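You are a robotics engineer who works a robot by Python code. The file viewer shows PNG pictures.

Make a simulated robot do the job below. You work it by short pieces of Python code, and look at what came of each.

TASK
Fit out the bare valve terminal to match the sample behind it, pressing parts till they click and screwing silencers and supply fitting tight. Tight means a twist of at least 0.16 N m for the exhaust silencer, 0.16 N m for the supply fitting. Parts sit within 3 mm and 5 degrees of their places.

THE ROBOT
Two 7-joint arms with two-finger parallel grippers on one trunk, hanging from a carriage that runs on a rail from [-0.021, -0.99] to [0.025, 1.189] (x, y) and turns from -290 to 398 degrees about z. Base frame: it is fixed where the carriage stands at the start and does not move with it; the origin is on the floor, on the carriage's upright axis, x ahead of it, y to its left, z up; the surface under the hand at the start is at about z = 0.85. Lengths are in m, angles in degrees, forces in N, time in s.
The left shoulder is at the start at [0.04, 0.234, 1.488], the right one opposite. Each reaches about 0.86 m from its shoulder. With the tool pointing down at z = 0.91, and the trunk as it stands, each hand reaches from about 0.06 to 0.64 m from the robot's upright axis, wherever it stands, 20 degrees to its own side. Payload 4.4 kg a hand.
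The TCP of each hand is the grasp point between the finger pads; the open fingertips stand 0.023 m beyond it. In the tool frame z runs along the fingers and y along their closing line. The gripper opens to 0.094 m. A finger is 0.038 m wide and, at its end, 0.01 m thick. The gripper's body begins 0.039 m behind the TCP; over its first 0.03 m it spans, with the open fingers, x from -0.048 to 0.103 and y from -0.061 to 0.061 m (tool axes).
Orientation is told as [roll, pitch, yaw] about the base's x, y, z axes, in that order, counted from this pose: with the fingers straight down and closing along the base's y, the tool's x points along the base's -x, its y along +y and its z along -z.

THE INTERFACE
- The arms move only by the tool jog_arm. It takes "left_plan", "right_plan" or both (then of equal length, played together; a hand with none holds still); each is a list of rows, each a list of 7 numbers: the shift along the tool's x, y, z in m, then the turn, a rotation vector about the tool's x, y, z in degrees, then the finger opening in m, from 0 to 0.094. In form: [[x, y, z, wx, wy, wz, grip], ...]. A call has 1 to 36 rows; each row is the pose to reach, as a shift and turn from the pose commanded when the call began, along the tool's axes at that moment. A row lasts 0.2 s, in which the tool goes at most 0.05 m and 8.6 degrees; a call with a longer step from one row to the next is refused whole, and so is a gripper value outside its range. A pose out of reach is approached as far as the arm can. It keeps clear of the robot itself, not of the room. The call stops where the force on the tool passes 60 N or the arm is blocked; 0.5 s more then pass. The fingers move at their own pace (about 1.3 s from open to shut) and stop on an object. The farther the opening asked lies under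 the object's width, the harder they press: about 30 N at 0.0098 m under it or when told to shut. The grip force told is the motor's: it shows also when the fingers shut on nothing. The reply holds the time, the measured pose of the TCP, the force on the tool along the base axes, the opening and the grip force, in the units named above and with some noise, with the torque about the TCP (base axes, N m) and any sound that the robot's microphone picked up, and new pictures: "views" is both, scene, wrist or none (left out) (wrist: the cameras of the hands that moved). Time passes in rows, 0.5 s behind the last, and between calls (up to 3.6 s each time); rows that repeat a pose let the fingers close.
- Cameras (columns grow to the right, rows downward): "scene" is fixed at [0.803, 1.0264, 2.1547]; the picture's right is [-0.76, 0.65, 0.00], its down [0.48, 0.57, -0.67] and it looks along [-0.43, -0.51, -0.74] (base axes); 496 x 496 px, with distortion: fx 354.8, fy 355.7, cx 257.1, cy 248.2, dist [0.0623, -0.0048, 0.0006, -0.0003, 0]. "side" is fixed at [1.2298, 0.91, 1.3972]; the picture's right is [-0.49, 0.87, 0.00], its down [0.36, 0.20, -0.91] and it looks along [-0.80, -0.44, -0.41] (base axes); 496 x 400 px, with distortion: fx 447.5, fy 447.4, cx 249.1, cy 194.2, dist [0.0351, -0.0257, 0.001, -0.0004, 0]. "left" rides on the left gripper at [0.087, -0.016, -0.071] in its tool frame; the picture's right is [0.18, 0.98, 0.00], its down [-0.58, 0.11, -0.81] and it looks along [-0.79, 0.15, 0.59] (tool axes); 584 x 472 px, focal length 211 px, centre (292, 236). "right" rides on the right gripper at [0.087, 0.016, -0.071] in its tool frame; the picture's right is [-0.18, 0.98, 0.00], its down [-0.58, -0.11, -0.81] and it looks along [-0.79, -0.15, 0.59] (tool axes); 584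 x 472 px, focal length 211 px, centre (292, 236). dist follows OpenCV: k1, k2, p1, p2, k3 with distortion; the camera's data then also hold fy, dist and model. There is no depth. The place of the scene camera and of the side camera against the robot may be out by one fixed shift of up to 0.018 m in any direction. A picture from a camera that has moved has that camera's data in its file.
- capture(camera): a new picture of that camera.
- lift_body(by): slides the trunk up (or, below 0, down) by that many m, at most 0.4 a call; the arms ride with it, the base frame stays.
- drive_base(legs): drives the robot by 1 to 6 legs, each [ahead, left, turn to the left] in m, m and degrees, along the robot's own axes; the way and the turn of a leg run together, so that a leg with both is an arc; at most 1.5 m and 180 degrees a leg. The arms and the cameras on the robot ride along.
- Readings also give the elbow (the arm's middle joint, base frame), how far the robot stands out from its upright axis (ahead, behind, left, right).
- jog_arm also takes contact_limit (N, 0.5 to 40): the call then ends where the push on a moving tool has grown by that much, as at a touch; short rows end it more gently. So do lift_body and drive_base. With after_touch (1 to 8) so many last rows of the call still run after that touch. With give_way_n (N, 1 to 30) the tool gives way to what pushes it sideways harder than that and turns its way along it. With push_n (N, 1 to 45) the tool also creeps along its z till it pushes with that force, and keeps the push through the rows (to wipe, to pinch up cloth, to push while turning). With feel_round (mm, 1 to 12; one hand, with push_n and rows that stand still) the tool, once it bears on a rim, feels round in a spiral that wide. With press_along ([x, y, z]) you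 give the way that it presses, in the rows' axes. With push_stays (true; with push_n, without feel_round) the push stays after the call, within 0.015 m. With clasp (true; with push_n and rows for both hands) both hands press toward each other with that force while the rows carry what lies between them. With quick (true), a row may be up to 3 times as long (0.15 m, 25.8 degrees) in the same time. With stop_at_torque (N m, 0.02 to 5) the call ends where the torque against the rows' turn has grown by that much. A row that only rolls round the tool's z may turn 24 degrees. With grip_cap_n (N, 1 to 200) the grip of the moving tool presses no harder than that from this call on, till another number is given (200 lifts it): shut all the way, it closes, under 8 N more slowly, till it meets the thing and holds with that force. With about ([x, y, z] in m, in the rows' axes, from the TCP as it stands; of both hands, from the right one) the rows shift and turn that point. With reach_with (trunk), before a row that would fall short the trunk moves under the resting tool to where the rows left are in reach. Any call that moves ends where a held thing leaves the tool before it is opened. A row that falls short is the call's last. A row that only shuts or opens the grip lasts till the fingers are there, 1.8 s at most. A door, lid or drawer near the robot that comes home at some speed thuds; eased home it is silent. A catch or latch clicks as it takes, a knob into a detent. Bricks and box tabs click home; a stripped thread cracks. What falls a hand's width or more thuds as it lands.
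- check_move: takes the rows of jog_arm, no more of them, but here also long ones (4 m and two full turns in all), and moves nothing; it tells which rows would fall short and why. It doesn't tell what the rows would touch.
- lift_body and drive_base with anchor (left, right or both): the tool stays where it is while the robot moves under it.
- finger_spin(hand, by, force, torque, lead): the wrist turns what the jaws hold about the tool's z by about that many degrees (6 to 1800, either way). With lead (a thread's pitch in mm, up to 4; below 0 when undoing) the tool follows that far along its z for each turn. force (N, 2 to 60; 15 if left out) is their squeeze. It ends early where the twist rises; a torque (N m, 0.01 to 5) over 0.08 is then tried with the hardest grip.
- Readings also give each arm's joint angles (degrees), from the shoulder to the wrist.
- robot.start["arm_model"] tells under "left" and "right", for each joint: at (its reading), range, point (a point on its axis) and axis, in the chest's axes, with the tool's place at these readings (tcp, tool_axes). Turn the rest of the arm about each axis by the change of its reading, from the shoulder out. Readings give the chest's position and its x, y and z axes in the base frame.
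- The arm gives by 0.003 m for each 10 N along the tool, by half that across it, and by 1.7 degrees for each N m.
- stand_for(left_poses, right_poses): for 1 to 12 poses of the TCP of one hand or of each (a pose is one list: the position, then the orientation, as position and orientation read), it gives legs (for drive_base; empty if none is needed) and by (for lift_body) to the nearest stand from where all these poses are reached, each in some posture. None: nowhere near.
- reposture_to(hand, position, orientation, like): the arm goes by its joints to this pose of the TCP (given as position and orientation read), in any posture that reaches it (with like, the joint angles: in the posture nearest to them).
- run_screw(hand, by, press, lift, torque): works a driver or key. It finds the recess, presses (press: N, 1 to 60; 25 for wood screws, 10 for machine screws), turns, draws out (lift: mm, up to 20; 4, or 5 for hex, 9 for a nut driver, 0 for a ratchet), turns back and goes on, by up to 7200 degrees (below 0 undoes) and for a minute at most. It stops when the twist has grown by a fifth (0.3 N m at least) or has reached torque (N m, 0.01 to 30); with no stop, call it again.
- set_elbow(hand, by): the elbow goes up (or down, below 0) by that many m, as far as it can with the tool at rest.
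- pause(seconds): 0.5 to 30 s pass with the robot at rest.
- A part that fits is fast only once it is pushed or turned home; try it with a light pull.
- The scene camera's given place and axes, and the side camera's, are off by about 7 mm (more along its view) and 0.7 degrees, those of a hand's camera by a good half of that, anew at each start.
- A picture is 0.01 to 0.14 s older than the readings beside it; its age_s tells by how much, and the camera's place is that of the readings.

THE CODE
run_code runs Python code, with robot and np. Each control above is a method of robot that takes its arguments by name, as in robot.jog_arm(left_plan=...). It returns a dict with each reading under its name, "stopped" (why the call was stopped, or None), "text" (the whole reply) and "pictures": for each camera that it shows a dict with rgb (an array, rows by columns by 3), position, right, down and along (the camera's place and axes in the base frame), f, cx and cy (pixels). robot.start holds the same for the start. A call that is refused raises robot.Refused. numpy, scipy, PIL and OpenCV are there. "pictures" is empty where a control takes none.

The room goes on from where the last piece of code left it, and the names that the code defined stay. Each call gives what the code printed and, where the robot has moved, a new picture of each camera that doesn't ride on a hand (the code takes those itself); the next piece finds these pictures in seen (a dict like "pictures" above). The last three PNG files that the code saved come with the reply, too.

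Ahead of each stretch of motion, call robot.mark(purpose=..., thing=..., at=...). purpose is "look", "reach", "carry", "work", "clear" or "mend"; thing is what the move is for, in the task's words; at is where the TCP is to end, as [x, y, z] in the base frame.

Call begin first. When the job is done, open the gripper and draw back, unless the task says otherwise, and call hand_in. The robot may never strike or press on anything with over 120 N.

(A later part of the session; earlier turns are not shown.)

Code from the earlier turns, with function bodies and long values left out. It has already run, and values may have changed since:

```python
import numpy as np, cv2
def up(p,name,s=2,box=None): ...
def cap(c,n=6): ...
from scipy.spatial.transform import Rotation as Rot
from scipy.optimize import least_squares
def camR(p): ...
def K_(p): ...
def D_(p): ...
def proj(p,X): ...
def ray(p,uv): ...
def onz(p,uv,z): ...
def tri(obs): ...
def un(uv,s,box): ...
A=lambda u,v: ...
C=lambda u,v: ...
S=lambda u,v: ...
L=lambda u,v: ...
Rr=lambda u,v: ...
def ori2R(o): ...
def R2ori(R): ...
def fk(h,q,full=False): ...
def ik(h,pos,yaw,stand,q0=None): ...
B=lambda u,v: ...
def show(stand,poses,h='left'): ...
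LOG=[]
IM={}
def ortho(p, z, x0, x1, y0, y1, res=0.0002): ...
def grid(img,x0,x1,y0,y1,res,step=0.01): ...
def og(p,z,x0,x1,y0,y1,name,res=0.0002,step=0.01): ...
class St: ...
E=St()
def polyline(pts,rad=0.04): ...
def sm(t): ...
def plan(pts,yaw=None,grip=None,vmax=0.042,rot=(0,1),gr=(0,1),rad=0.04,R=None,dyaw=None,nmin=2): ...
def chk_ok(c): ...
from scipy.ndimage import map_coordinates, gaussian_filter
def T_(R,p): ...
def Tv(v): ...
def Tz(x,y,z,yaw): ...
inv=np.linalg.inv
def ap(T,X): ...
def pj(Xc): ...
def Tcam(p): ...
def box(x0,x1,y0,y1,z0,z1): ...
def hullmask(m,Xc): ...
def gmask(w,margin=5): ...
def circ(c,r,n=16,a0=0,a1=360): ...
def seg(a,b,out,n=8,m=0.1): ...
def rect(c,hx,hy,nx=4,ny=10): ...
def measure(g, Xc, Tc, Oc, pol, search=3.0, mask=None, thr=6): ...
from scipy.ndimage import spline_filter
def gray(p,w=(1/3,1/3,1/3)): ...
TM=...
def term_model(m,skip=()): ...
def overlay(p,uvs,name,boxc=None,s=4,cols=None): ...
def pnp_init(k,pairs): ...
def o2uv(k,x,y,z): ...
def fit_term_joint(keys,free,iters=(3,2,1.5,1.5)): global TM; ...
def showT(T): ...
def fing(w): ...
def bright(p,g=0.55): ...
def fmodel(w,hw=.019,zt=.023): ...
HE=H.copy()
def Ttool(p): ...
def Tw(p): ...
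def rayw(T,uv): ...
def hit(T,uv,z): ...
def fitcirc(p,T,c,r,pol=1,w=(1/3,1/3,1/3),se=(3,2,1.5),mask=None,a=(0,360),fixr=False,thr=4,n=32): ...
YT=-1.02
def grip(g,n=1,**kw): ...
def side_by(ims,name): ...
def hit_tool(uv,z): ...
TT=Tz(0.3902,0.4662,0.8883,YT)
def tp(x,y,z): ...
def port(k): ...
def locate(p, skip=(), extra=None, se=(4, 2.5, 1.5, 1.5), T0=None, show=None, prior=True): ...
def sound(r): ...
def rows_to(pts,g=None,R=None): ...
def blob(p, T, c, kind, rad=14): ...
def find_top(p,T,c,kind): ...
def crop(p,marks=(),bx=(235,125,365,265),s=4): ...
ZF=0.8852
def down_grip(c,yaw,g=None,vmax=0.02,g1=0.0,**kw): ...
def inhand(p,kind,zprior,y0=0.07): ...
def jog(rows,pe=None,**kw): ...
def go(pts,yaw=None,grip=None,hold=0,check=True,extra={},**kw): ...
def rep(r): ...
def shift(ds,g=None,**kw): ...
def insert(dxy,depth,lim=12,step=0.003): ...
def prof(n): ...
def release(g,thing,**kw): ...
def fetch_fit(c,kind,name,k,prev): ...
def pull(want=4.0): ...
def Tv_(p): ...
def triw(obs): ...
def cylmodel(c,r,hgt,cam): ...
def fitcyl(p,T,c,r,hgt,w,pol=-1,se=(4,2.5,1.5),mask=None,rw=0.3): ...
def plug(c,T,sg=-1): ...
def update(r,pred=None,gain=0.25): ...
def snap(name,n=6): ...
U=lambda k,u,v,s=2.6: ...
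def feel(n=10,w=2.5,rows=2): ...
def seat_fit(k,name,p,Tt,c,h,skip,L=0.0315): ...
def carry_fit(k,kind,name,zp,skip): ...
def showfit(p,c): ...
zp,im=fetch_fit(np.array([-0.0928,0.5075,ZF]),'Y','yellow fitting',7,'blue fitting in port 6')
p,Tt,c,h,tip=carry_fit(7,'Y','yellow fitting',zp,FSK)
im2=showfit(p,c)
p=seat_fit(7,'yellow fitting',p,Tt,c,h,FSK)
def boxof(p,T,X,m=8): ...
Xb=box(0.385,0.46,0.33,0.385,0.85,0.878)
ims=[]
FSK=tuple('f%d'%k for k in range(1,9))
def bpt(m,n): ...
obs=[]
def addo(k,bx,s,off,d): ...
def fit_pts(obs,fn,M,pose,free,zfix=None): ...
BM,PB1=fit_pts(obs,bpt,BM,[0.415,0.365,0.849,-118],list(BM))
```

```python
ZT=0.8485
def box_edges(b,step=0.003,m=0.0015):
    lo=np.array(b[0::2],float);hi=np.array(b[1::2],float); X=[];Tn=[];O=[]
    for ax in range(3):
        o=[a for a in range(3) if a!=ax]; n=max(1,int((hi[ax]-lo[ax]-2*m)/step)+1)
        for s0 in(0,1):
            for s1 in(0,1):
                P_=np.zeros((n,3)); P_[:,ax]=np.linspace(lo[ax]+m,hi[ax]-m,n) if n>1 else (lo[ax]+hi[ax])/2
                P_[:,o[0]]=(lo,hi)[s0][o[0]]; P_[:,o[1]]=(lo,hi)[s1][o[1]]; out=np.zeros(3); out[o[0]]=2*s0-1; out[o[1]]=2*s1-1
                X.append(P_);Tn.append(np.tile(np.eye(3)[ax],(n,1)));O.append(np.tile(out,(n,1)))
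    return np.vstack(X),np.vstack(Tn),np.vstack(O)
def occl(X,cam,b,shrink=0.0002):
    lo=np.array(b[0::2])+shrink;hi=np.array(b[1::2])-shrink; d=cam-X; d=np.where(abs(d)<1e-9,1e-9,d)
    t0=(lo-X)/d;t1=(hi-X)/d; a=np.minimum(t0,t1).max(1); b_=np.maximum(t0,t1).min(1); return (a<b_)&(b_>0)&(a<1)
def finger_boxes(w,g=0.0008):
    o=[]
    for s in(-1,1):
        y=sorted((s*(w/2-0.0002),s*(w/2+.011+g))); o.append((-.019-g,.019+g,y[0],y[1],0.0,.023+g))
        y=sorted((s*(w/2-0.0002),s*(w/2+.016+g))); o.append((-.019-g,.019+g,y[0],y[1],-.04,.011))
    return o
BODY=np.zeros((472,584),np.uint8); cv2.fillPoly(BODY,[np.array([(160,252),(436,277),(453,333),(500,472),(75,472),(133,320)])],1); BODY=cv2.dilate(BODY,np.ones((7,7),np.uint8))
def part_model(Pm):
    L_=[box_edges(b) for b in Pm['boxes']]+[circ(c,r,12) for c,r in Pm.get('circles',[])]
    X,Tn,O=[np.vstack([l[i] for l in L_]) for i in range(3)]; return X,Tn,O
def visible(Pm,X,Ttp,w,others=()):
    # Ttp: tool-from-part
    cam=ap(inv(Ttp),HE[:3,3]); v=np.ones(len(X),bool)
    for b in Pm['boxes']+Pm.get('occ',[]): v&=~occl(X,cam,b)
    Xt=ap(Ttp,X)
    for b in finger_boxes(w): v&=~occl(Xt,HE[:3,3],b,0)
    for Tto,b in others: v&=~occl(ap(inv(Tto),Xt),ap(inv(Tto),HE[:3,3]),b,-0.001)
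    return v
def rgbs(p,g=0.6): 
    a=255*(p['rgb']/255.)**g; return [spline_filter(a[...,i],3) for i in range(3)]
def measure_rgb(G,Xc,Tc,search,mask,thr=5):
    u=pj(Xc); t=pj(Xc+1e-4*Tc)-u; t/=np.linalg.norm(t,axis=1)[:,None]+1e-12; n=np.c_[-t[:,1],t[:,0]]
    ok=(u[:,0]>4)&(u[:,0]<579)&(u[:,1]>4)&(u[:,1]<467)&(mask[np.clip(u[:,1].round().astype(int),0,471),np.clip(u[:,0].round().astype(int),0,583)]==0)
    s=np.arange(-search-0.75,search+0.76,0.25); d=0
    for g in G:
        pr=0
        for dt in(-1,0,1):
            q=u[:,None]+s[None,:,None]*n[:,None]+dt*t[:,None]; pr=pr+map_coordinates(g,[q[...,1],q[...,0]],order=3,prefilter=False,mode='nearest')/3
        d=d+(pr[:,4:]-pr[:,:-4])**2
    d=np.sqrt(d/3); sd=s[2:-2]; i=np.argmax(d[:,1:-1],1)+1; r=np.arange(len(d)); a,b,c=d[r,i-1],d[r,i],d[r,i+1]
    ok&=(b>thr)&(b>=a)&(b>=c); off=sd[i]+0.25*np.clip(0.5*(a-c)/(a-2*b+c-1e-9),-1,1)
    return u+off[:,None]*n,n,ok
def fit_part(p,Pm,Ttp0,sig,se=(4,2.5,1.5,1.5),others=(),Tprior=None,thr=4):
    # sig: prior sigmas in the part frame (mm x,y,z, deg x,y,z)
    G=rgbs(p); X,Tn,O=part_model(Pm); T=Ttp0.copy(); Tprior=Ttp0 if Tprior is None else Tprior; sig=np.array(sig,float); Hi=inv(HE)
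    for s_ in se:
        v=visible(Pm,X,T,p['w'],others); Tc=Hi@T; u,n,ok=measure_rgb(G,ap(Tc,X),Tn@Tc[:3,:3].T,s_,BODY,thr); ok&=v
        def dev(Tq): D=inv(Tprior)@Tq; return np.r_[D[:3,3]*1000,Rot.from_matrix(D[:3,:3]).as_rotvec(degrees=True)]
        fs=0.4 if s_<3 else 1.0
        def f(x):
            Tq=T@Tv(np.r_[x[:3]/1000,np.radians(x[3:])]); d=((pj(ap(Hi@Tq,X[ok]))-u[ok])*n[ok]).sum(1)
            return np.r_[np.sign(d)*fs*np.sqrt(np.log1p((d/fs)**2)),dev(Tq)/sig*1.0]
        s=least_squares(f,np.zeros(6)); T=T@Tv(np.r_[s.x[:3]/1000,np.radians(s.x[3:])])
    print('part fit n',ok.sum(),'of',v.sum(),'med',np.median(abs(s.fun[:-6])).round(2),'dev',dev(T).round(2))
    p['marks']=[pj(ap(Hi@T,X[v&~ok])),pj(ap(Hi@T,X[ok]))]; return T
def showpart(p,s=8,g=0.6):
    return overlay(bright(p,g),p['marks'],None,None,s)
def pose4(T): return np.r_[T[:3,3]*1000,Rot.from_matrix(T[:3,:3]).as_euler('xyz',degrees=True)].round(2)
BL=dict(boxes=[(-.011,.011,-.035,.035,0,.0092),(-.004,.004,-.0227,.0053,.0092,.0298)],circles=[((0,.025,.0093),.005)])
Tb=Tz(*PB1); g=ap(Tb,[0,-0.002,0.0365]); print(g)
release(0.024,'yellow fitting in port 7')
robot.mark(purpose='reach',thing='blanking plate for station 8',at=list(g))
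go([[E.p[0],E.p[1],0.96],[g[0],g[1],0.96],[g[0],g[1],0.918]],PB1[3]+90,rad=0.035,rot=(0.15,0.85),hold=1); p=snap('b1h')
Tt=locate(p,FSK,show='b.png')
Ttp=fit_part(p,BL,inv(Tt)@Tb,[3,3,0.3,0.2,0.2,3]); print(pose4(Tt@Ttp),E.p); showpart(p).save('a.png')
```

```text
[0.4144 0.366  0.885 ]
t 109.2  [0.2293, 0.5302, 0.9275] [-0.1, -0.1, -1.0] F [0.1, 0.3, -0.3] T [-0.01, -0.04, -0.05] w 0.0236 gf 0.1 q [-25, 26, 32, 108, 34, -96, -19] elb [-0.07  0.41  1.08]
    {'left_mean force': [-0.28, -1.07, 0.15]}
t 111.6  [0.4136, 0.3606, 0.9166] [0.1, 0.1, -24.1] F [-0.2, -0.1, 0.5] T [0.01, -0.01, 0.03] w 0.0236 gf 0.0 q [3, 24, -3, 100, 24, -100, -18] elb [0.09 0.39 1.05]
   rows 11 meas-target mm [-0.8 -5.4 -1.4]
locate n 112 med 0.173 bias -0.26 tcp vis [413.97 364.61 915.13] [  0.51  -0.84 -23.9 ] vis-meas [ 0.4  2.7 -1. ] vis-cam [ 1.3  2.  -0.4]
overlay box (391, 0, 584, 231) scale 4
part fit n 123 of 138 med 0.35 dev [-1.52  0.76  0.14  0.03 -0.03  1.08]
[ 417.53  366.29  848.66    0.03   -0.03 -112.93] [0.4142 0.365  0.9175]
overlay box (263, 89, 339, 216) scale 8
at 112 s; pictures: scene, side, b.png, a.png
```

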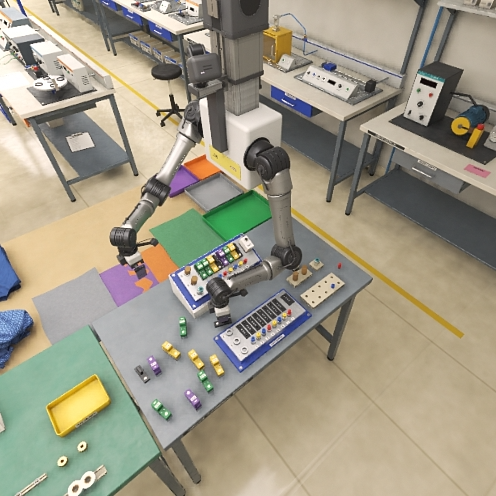

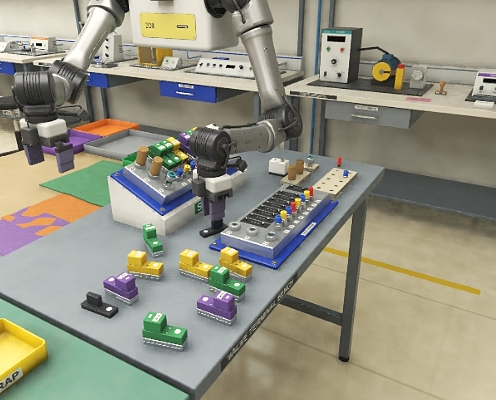

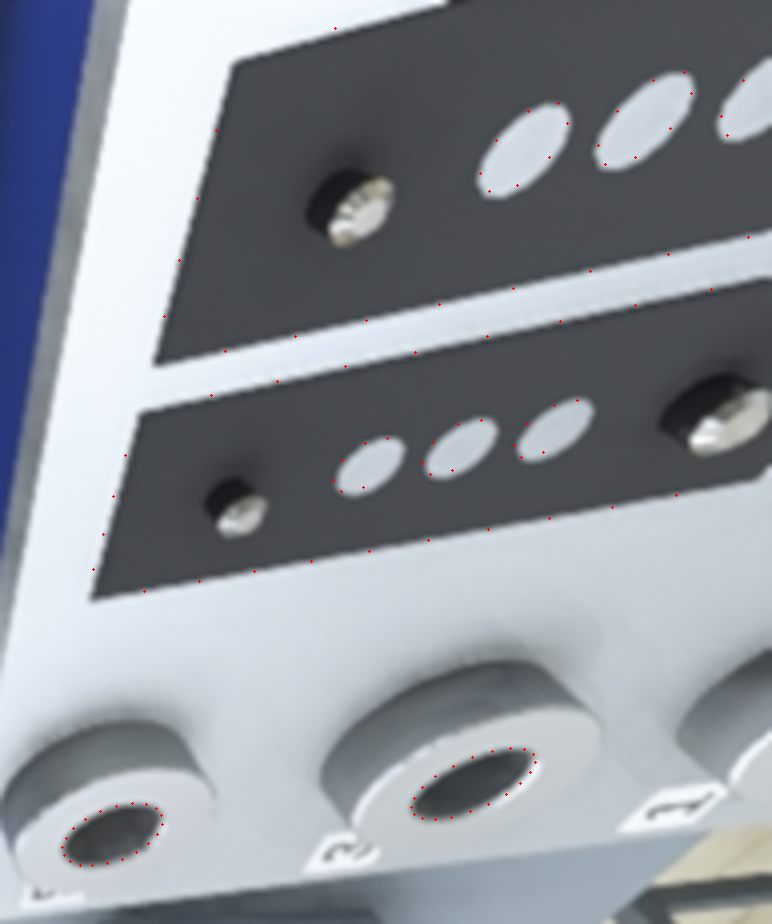

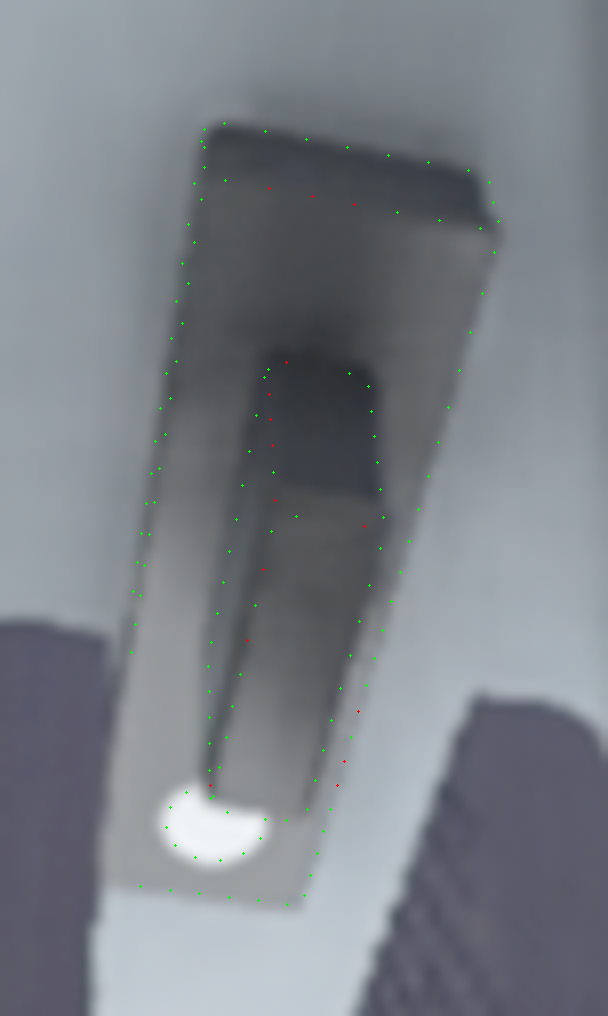

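```python
def rob(d,fs): return np.sign(d)*fs*np.sqrt(np.log1p((d/fs)**2))
ROFF=np.eye(3)
def locate(p,skip=(),extra=None,se=(4,2.5,1.5,1.5),T0=None,show=None,others=(),wr=3.0,wp=0.25,quiet=False):
    Tr=Ttool(p); Tp=inv(Tr@HE)@TT; T=Tp.copy() if T0 is None else T0.copy(); g=gray(p); mk=gmask(p['w'])
    if extra is not None: mk=np.maximum(mk,extra)
    X,Tn,O,pol=term_model(TM,skip)
    for s_ in se:
        u,n,ok=measure(g,ap(T,X),Tn@T[:3,:3].T,O@T[:3,:3].T,pol,s_,mk,10)
        Xt=ap(HE@T,X)
        for fr,Tto,b in others:
            Tq=Tto if fr=='tool' else HE@T@Tto
            ok&=~occl(ap(inv(Tq),Xt),ap(inv(Tq),HE[:3,3]),b,-0.0015)
        def f(v):
            Tq=Tv(v[:6]/1000)@T; Tt=TT@inv(Tq)@inv(HE)
            return np.r_[rob((((pj(ap(Tq,X))-u)*n).sum(1)+v[6]*pol)[ok],0.25 if s_<3 else 0.7),Rot.from_matrix(Tq[:3,:3]@Tp[:3,:3].T).as_rotvec(degrees=True)*wr,(Tt[:3,3]-Tr[:3,3])*1000*wp,(v[6]+0.3)*2.0]
        s=least_squares(f,np.r_[np.zeros(6),-0.3]); T=Tv(s.x[:6]/1000)@T
    p['CT']=T; Tt=TT@inv(T)@inv(HE); p['vis']=Tt; p['nloc']=int(ok.sum())
    if not quiet: print('locate n',ok.sum(),'med',np.median(abs(s.fun)).round(3),'bias',s.x[6].round(2),'tcp vis',np.round(Tt[:3,3]*1000,2),np.round(R2ori(Tt[:3,:3]),2),'vis-read',np.round((Tt[:3,3]-p['tcp'])*1000,1),np.round(R2ori(Tt[:3,:3])-R2ori(p['R']),2))
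    if show: overlay(p,[pj(ap(T,X))[ok]],show)
    return Tt
Tt=locate(p,FSK)
Ttp=fit_part(p,BL,inv(Ttool(p))@Tb,[3,3,0.6,0.2,0.2,3]); print(pose4(Ttool(p)@Ttp),p['tcp'],E.p,pose4(Ttp)); showpart(p).save('a.png')
```

```text
locate n 103 med 0.198 bias -0.19 tcp vis [413.8  364.   915.68] [  0.1   -0.08 -23.97] vis-read [ 0.2  1.  -0.3] [ 0.03 -0.2   0.15]
part fit n 122 of 138 med 0.44 dev [ 0.66  0.46  0.53  0.02 -0.02  0.94]
[ 416.36  364.43  849.05    0.02   -0.02 -113.07] [0.4136 0.363  0.916 ] [0.4142 0.365  0.9175] [  -2.11    2.4    66.98 -179.86    0.08  -91.05]
overlay box (263, 89, 339, 217) scale 8
at 112 s; pictures: a.png
```

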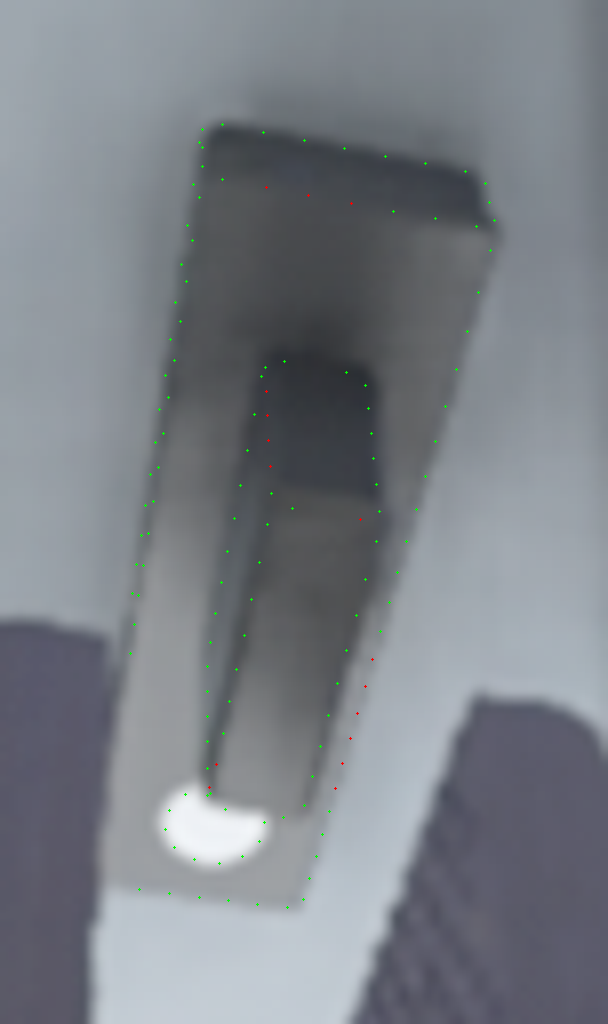

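```python
Tb=Tz(0.4164,0.3647,ZT,-113.2); g=ap(Tb,[0,-0.003,0.0368]); E.p=0.5*(E.p+p['tcp'])
r=down_grip(g,-23.2,0.02,vmax=0.015); p=snap('b1c')
Tt=locate(p,FSK)
T0=inv(Ttool(p))@Tb; print(pose4(T0))
def ideal(x,z,yaw): return T_(Rot.from_euler('xyz',[180,0,yaw],degrees=True).as_matrix(),[x,0.00005,z])
T0=ideal(T0[0,3],T0[2,3],-90)
Ttp=fit_part(p,BL,T0,[0.3,2,0.7,0.5,0.2,0.3]); print(pose4(Ttp)); showpart(p,g=0.5).save('a.png')
```

```text
t 113.1  [0.413, 0.3651, 0.8847] [0.0, 0.2, -23.1] F [-0.4, 0.0, 0.1] T [-0.02, 0.02, -0.01] w 0.009 gf 30.2 q [3, 23, -3, 94, 23, -96, -18] elb [0.09 0.38 1.04]
   meas-target mm [-0.6 -0.8 -0.6]
locate n 70 med 0.224 bias -0.06 tcp vis [415.22 368.05 885.87] [ -0.     0.06 -22.93] vis-read [2.1 1.2 0.6] [ 0.02 -0.13  0.17]
[  -4.     -0.63   36.79 -179.81   -0.02  -89.9 ]
part fit n 50 of 65 med 0.28 dev [ 0.05 -2.13 -0.01  0.16 -0.04  0.09]
[  -1.87   -0.     36.8  -179.84    0.04  -90.09]
overlay box (263, 112, 341, 239) scale 8
at 113 s; pictures: scene, side, a.png
```

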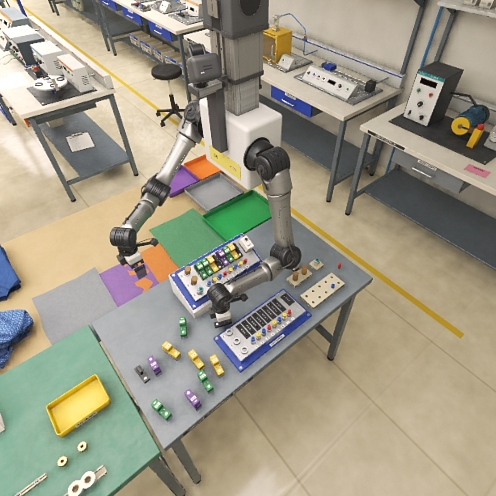

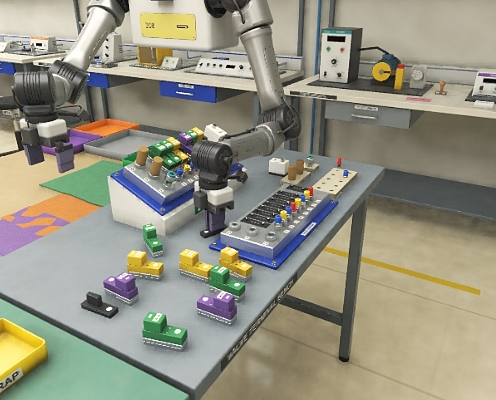

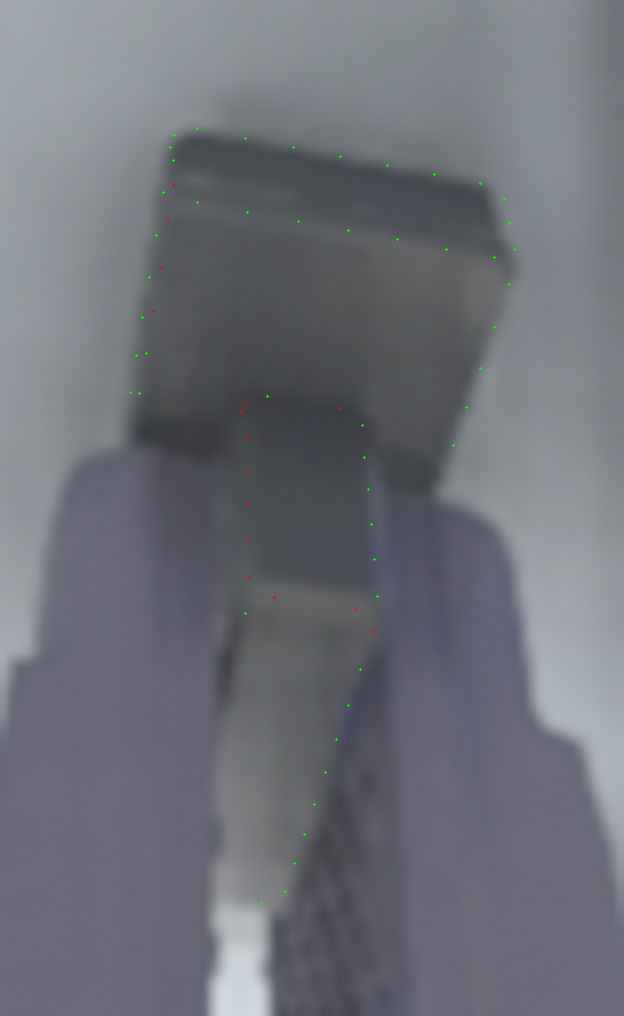

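```python
def station(k): return TT@Tz(-0.027*(k-1),0,0,0)
def tool_for(Tpart,Ttp): return Tpart@inv(Ttp)
INH=Ttp.copy(); Tg=tool_for(station(8),INH); print(Tg[:3,3],R2ori(Tg[:3,:3]))
robot.mark(purpose='carry',thing='blanking plate to station 8',at=list(Tg[:3,3]))
q=Tg[:3,3]
go([[E.p[0],E.p[1],0.95],[q[0],q[1],0.95],[q[0],q[1],q[2]+0.011]],YT+90,rad=0.03,rot=(0.1,0.95),hold=1); p=snap('b1s')
oth=[('tool',INH,b) for b in BL['boxes']]
Tt=locate(p,FSK,others=oth,show='b.png',se=(6,4,2.5,1.5,1.5))
Ttp=fit_part(p,BL,INH,[0.3,1,0.5,0.5,0.2,0.3]); print(pose4(Ttp)); showpart(p,g=0.5).save('a.png')
print('part in station',pose4(inv(station(8))@Tt@Ttp),E.p)
```

```text
[0.2012 0.4678 0.9251] [ 0.0397  0.1569 88.8945]
t 117.2  [0.2021, 0.4674, 0.9356] [0.1, -0.1, 88.8] F [0.6, 0.8, -1.3] T [0.02, 0.01, 0.02] w 0.009 gf 29.5 q [-14, -1, 46, 120, 10, -109, 46] elb [-0.03  0.25  1.02]
   rows 20 meas-target mm [ 0.9 -0.4 -0.5]
locate n 335 med 0.164 bias -0.23 tcp vis [203.94 467.99 935.73] [-0.26 -0.03 88.74] vis-read [ 1.4 -0.9 -0.1] [-0.34  0.07 -0.1 ]
overlay box (0, 45, 414, 229) scale 2
part fit n 50 of 65 med 0.33 dev [-0.03 -0.27  0.12  0.03 -0.04  0.03]
[  -1.6     0.03   36.69 -179.82    0.08  -90.12]
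overlay box (263, 112, 342, 239) scale 8
part in station [ 2.88  0.09 10.75  0.21 -0.34 -0.12] [0.2014 0.468  0.9359]
at 117 s; pictures: scene, side, b.png, a.png
```

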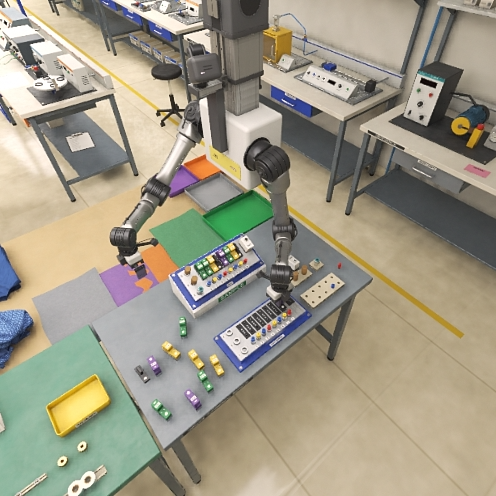

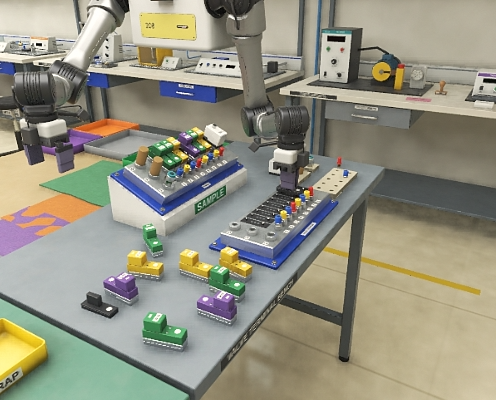

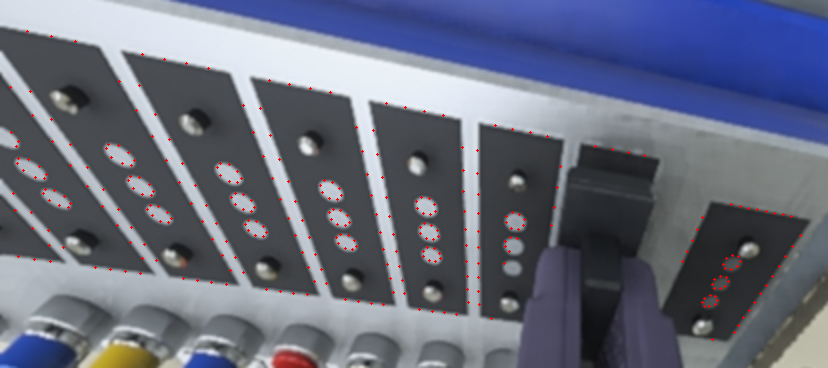

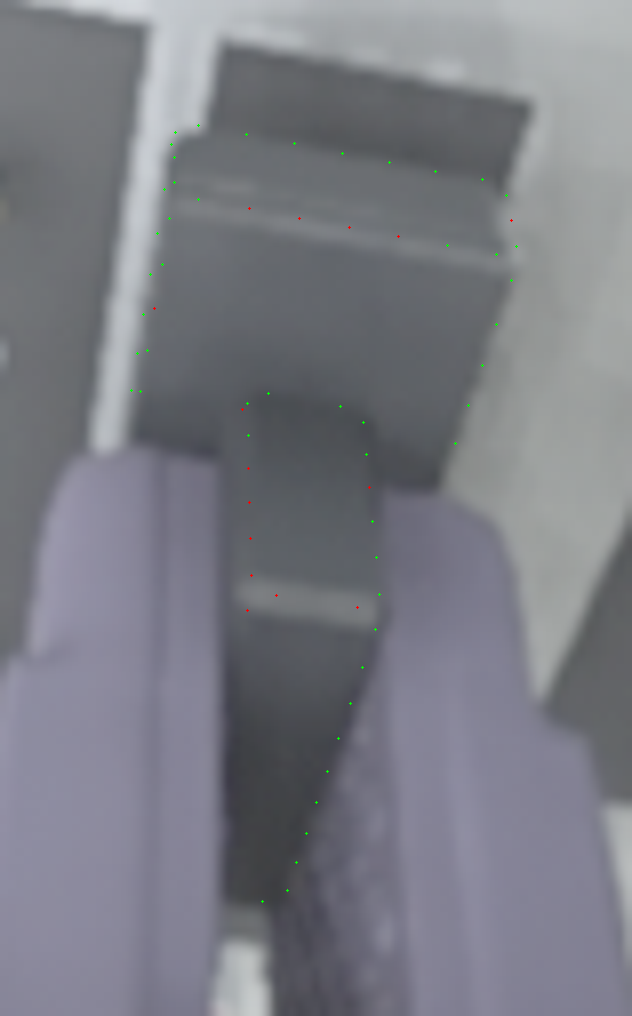

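```python
def align_part(name,Tst,Ttp,Tt,p,skip,oth,hov=0.007,tol=(0.0005,0.0008),gains=(0.7,1.0,0.8),locargs={}):
    for it,gain in enumerate(gains):
        D=inv(Tst)@Tt@Ttp; e=Tst[:3,3]-(Tt@Ttp)[:3,3]; dyaw=-Rot.from_matrix(D[:3,:3]).as_euler('xyz',degrees=True)[2]
        print('part in station',pose4(D))
        if np.hypot(*e[:2])<tol[min(it,1)] and abs(dyaw)<0.7 and (it>0 or -e[2]<hov+0.004): break
        d=np.r_[e[:2]*gain,min(0,e[2]+hov)]; R=Rot.from_euler('z',dyaw if abs(dyaw)>0.4 else 0,degrees=True).as_matrix()@E.R
        r=jog(rows_to([E.p+d*[0.7,0.7,0.5],E.p+d],R=R),E.p+d); p=snap('%s_a%d'%(name,it)); Tt=locate(p,skip,others=oth,**locargs)
        assert r['left_contact_force'][2]<2.5
    else: print('part in station',pose4(inv(Tst)@Tt@Ttp))
    return p,Tt
INH[0,3]=-0.0017
robot.mark(purpose='work',thing='press blanking plate onto station 8',at=list(q))
p,Tt=align_part('b1',station(8),INH,Tt,p,FSK,oth)
```

```text
part in station [ 2.91  0.19 10.63  0.19 -0.3  -0.15]
t 117.9  [0.2003, 0.4681, 0.9336] [0.1, 0.0, 88.8] F [-0.3, -0.9, 0.2] T [0.04, 0.01, 0.01] w 0.009 gf 30.4 q [-14, -1, 46, 120, 10, -109, 46] elb [-0.03  0.25  1.02]
locate n 325 med 0.173 bias -0.22 tcp vis [202.83 468.29 933.2 ] [-0.27  0.05 88.71] vis-read [ 2.  -1.4 -0.7] [-0.33  0.06 -0.14]
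part in station [ 1.81  0.42  8.1   0.11 -0.31 -0.18]
t 118.6  [0.1983, 0.4693, 0.933] [0.0, 0.1, 88.8] F [1.2, -1.2, 1.4] T [-0.07, -0.04, -0.01] w 0.009 gf 29.8 q [-14, -1, 47, 120, 10, -109, 46] elb [-0.03  0.25  1.02]
locate n 321 med 0.17 bias -0.23 tcp vis [200.47 468.51 932.56] [-0.31  0.11 88.7 ] vis-read [ 1.9 -2.  -0.4] [-0.26  0.03 -0.13]
part in station [-0.53  0.56  7.46  0.04 -0.35 -0.19]
at 119 s; pictures: scene, side
```

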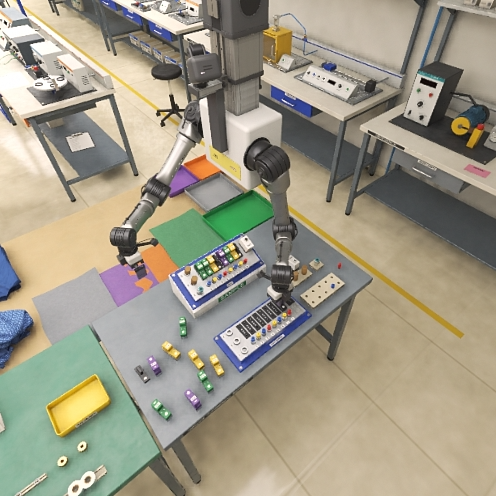

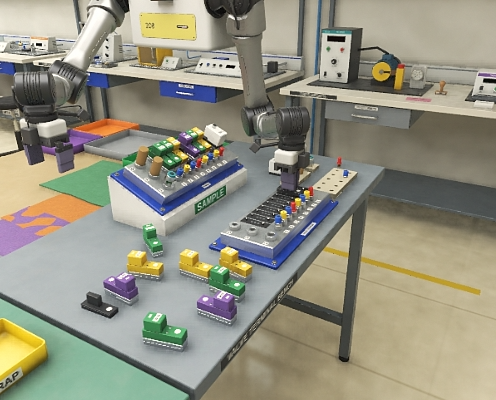

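```python
Tst=station(8); e=Tst[:3,3]-(Tt@INH)[:3,3]
r=insert(e[:2]*0.8,-e[2]+0.003,lim=10,step=0.002); p=snap('b1i'); Tt=locate(p,FSK+('s8',),others=oth)
Ttp=fit_part(p,BL,INH,[0.3,1,0.5,0.5,0.2,0.3]); print('part in station',pose4(inv(Tst)@Tt@Ttp)); showpart(p,g=0.5,s=6).save('a.png')
```

```text
t 120.0 STOP stopped in row 4 (left hand): the force on the tool changed by as much as was asked; the commanded pose now lies on the row's line, as far along as the tool got [0.1984, 0.4668, 0.9318] [0.0, -0.1, 88.9] F [-0.7, -0.5, 1.3] T [-0.04, 0.03, -0.01] w 0.009 gf 30.4 q [-14, -2, 46, 120, 10, -108, 46] elb [-0.03  0.25  1.02]
    {'stopped in row 4 (left hand)': "the force on the tool changed by as much as was asked; the commanded pose now lies on the row's line, as far along as the tool got"}
locate n 315 med 0.169 bias -0.26 tcp vis [200.63 466.82 931.05] [-0.25  0.02 88.76] vis-read [ 1.4 -1.6 -0. ] [-0.21  0.04 -0.12]
part fit n 39 of 65 med 0.14 dev [-0.03  0.8   0.18 -0.16 -0.01  0.01]
part in station [-0.41 -0.26  6.13 -0.03 -0.3  -0.13]
overlay box (263, 114, 341, 240) scale 6
at 120 s; pictures: scene, side, a.png
```

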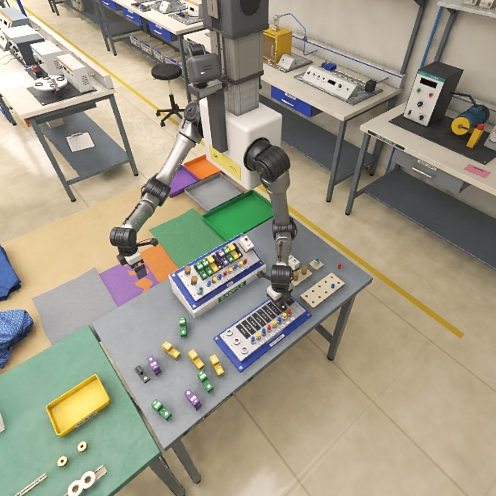

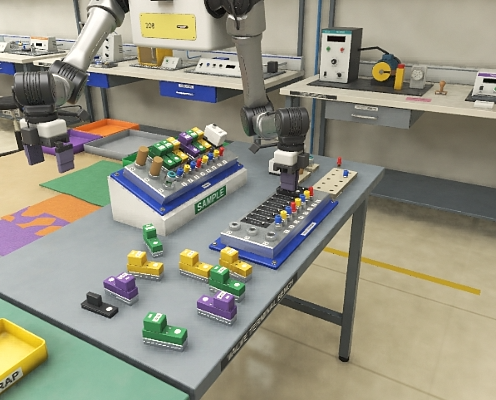

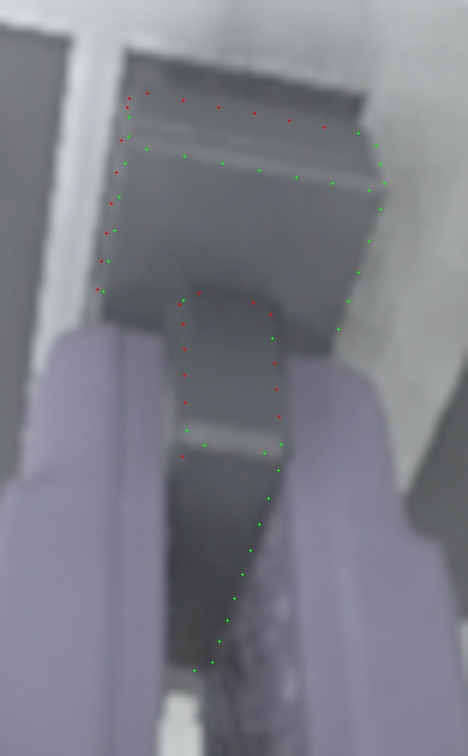

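```python
r=feel(12,2.5); p=snap('b1j'); Tt=locate(p,FSK+('s8',),others=oth)
print('part in station (held pose)',pose4(inv(Tst)@Tt@INH))
Ttp=fit_part(p,BL,INH,[0.3,1,0.5,0.5,0.2,0.3]); print('part in station',pose4(inv(Tst)@Tt@Ttp)); showpart(p,g=0.5,s=6).save('a.png')
```

```text
t 123.3 STOP stopped in row 2 (left hand): it sank and bears again, or is held from two sides; the commanded pose is now the measured one [0.1995, 0.4662, 0.9274] [0.0, 0.0, 88.9] F [0.6, 3.7, -0.2] T [0.03, 0.0, -0.03] w 0.009 gf 29.8 q [-14, -2, 46, 119, 10, -108, 46] elb [-0.03  0.25  1.02]
    {'left_mean force': [-0.89, -1.12, 7.41], 'the left tool went since the first touch': [0.0005, -0.0005, -0.004], 'heard': 'snap', 'stopped in row 2 (left hand)': 'it sank and bears again, or is held from two sides; the commanded pose is now the measured one'}
locate n 307 med 0.182 bias -0.26 tcp vis [201.19 466.37 926.94] [-0.2   0.09 88.77] vis-read [ 1.8 -2.1  0.1] [-0.24  0.04 -0.14]
part in station (held pose) [ 0.15 -1.56  1.83  0.06 -0.24 -0.13]
part fit n 52 of 65 med 0.31 dev [ 0.02 -0.26  0.13 -0.08 -0.03  0.07]
part in station [ 0.17 -1.82  1.96 -0.02 -0.27 -0.05]
overlay box (263, 111, 342, 239) scale 6
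at 123 s; pictures: scene, side, a.png
```

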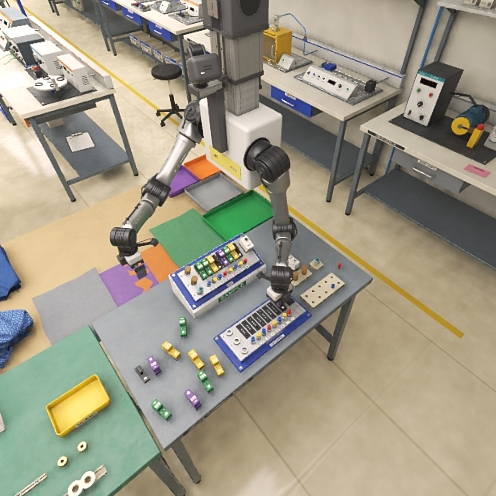

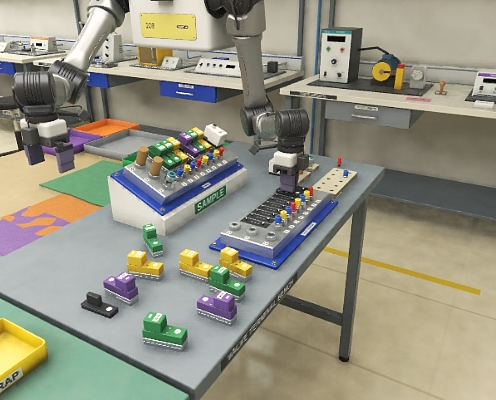

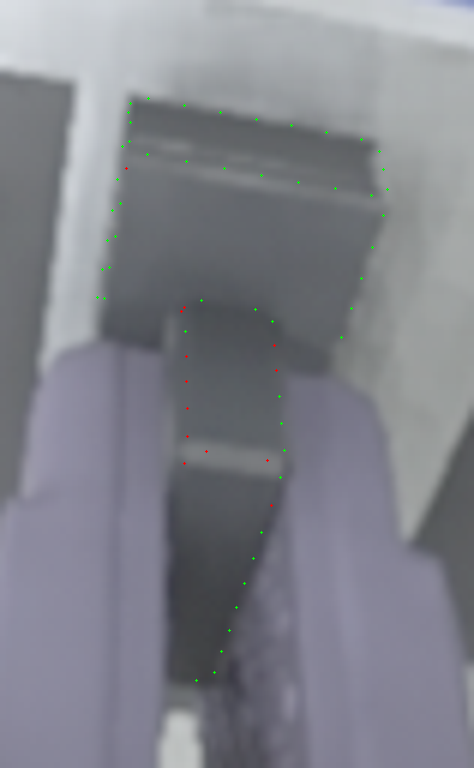

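```python
def pins(k,T,hs=(0,0.004,0.006)):
    return [np.vstack([pj(ap(inv(T)@station(k),circ((0,y,z),r,20)[0])) for y,r in((-.024,.0022),(.022,.003))]) for z in hs]
ims=[]
for k,st in(('pk4d',5),('b1s',4),('pk4',7)):
    mk=pins(st,Tv_(IM[k])); ims.append(overlay(bright(IM[k],0.5),mk,None,None,6))
side_by(ims,'a.png')
r=pull(3.5)
```

```text
overlay box (464, 118, 584, 180) scale 6
overlay box (73, 83, 155, 199) scale 6
overlay box (0, 148, 137, 205) scale 6
t 124.0  [0.1996, 0.4662, 0.9274] [0.0, 0.0, 88.9] F [-1.3, 2.4, -2.8] T [0.06, -0.04, 0.01] w 0.009 gf 30.4 q [-14, -2, 46, 119, 10, -108, 46] elb [-0.03  0.25  1.02]
   pull 1.2 mm, rose 0.0, held True
at 124 s; pictures: scene, side
```

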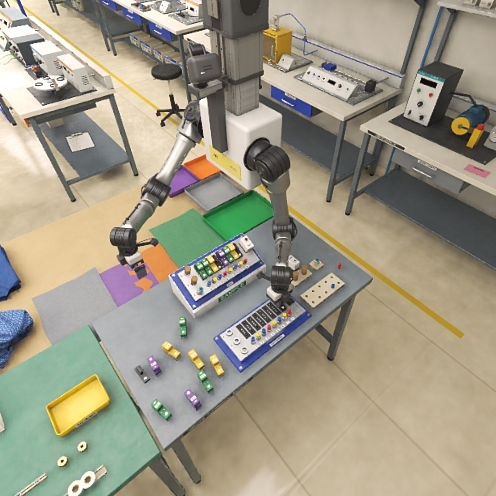

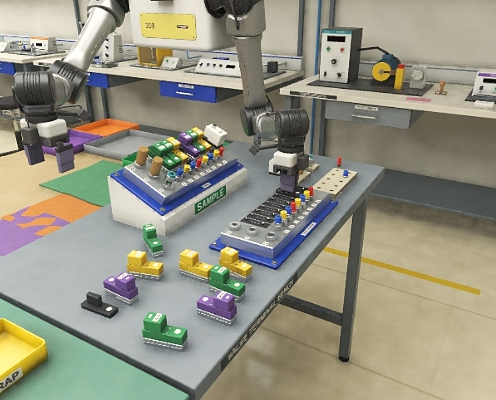

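View /workdir/runs/start0/a.png

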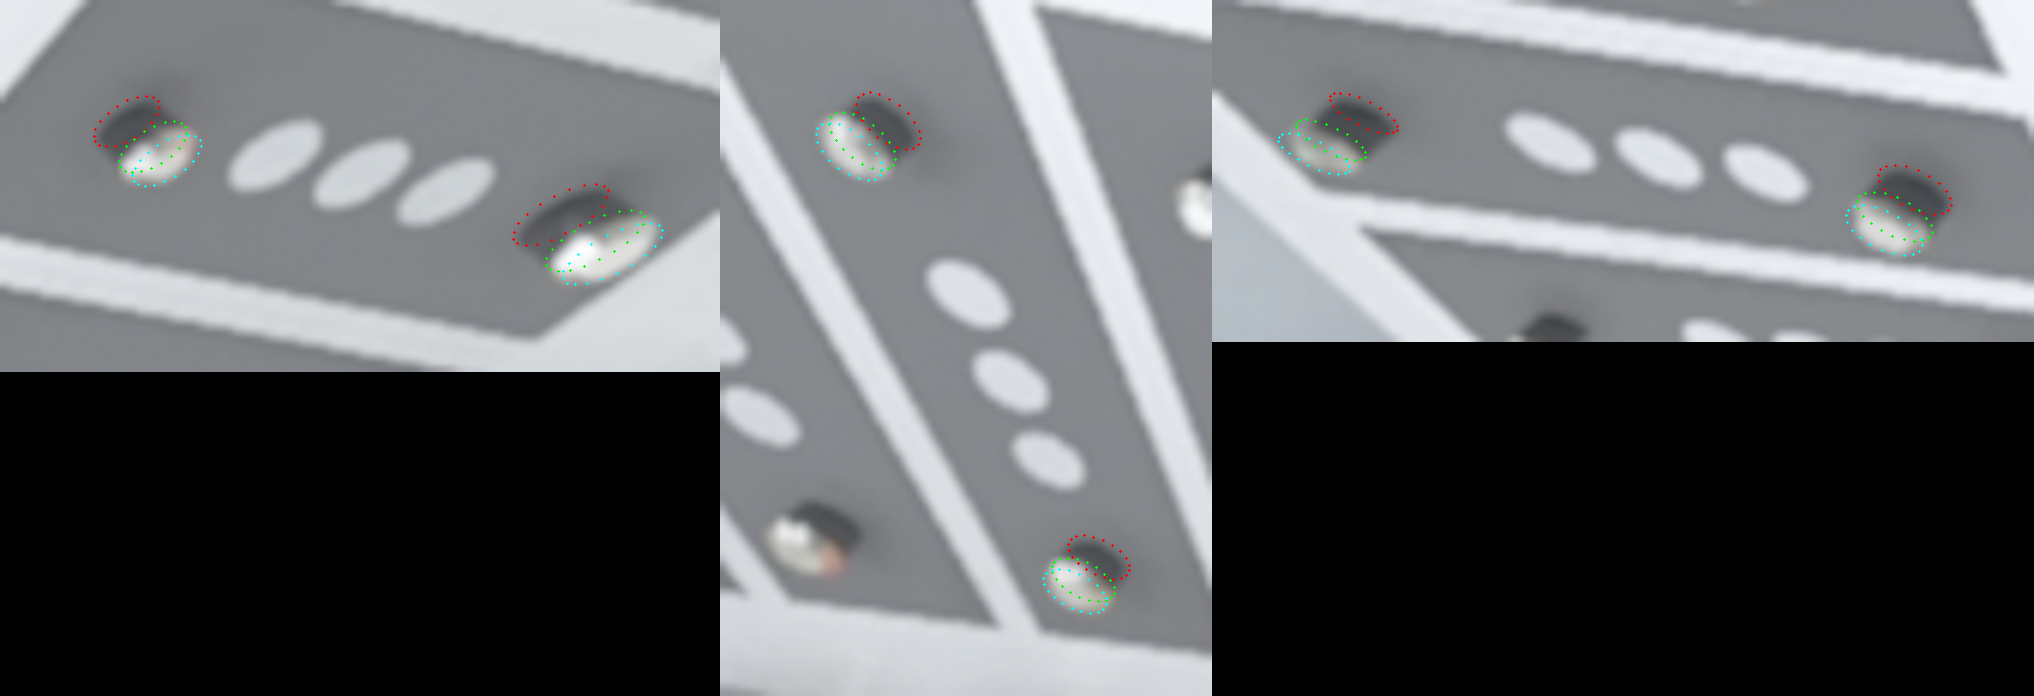

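```python
Xb=box(-0.035,0.02,0.295,0.372,0.848,0.91)
ims=[]
for k in('pk7','pk5','pk6'):
    bx=boxof(IM[k],Tw(IM[k]),Xb,2); ims.append(overlay(IM[k],[np.zeros((0,2))],None,bx,5))
side_by(ims[:2],'a.png'); side_by(ims[2:],'b.png')
ps=cap('scene',8); up(ps,'c.png',14,(232,228,312,282))
```

```text
overlay box (0, 168, 151, 278) scale 5
overlay box (0, 124, 140, 259) scale 5
overlay box (0, 45, 117, 224) scale 5
at 124 s; pictures: a.png, b.png, c.png
```

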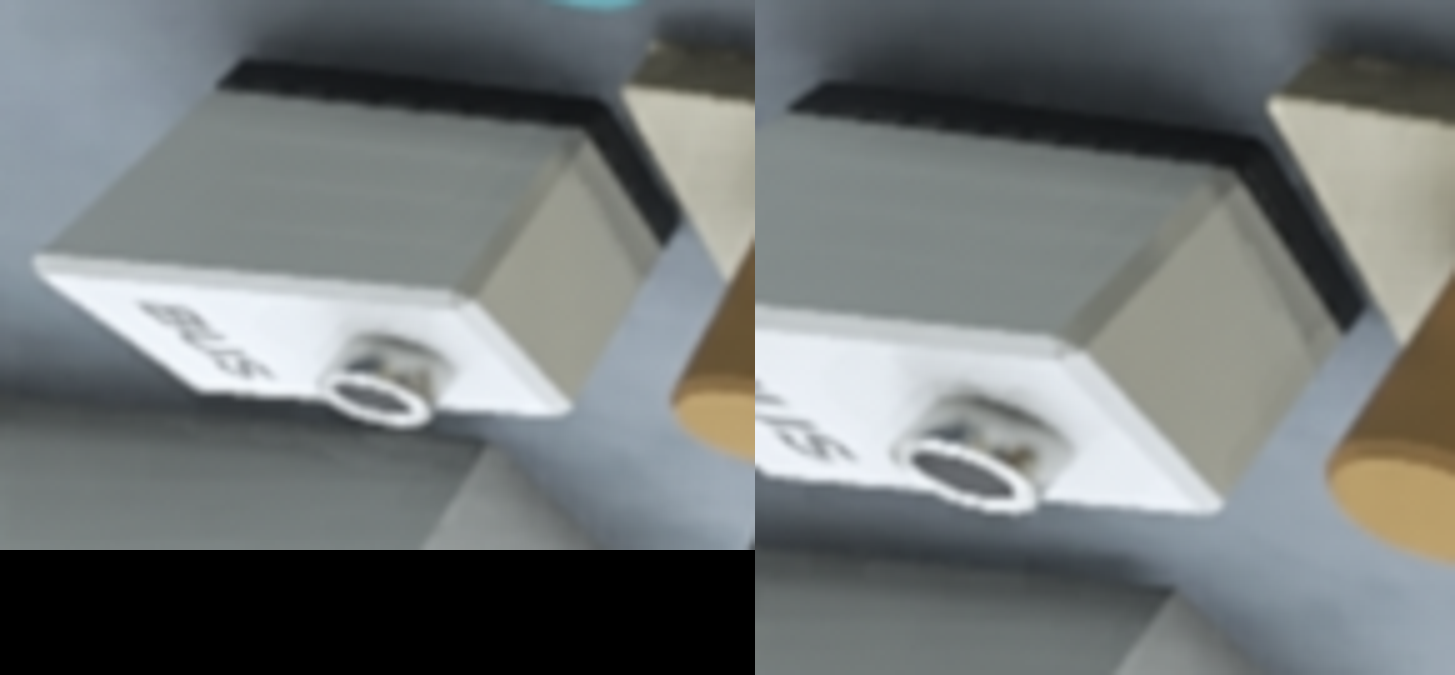

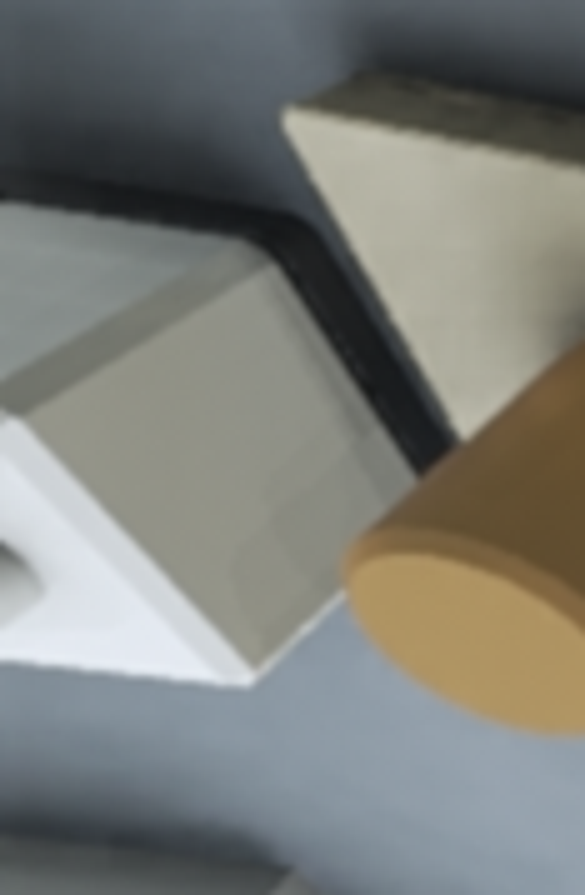

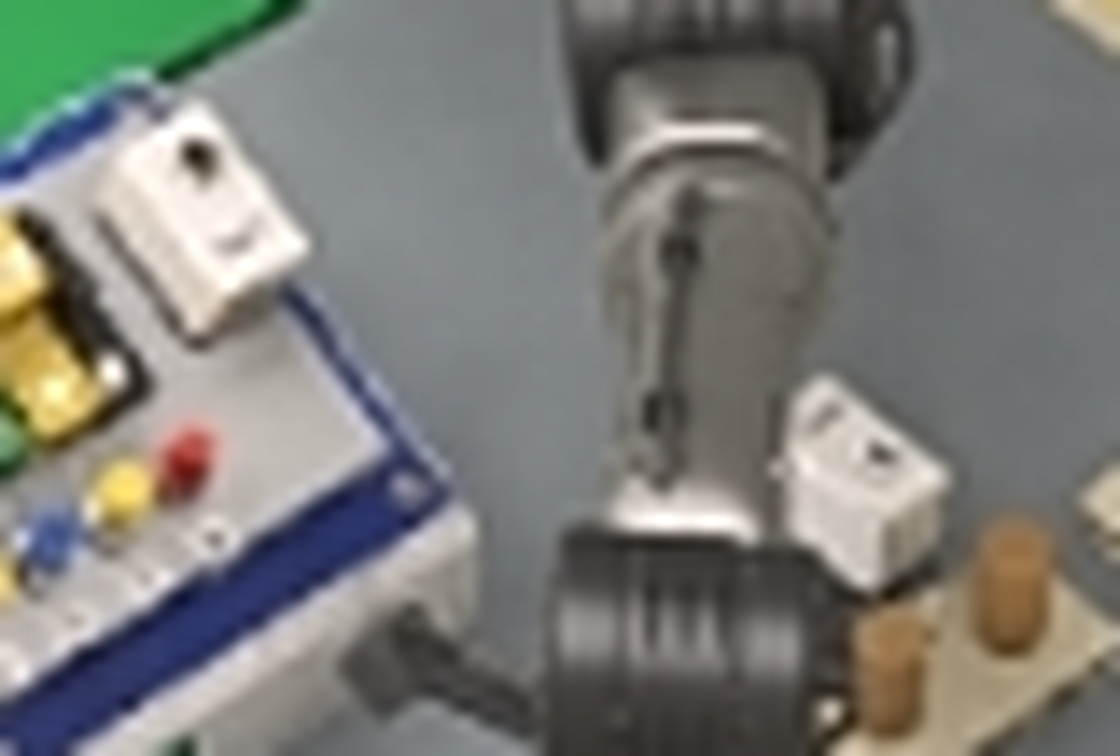

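```python
UM=dict(hx=16.,hy=28.,t=48.,gy=-12.,gz=56.)
def upt(m,n):
    if n=='gl': return np.array([0,m['gy'],m['gz']])/1000
    return np.array([m['hx']*(1 if n[1]=='l' else -1),m['hy']*(1 if n[0]=='f' else -1),m['t']*(n[2]=='t')])/1000
obs=[]
addo('pk7',(0,168),5,0,dict(flb=(243,58),rlb=(604,100),rrb=(683,215),flt=(33,260),rlt=(462,299),rrt=(573,411),frt=(198,392),gl=(378,399)))
addo('pk5',(0,124),5,755,dict(flb=(824,82),rlb=(1260,139),rrb=(1366,303),rlt=(1068,350),rrt=(1224,508),gl=(968,476)))
addo('pk6',(0,45),5,0,dict(rlb=(298,215),rlt=(5,412),rrt=(252,682)))
UM,PU=fit_pts(obs,upt,UM,[-0.007,0.335,0.848,188],list(UM),zfix=848)
Tu=Tz(*PU); g=ap(Tu,[0,0,UM['t']/1000+0.003]); print(g)
rows,_,_=plan([[E.p[0],E.p[1],0.965],[g[0],g[1],0.965],g],PU[3]-90,0.05); print(robot.check_move(left_plan=rows)['text'])
for yaw in(98,): 
    q,e=ik('left',g,yaw,(0,0,0,1.388),LOG[-1]['left_joint angles']); print(q,e,fk('left',q,True)[2][3]+[0,0,1.388])
```

```text
pose [ -0.0125   0.3367   0.848  180.9584] {'hx': 15.8, 'hy': 28.2, 't': 45.4, 'gy': -12.5, 'gz': 54.9} rms 0.77 shifts [-0.  -0.  -0.1 -0.4 -0.1  0.   0.4  0.1  0.2]
[-0.0125  0.3367  0.8964]
every row is in reach
[-64.4486  -3.0814  22.2499 131.1694  19.9957 -69.4096  78.0016] 0.001625460321027748 [-0.2854  0.2261  1.2004]
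at 124 s; pictures: scene, side
```

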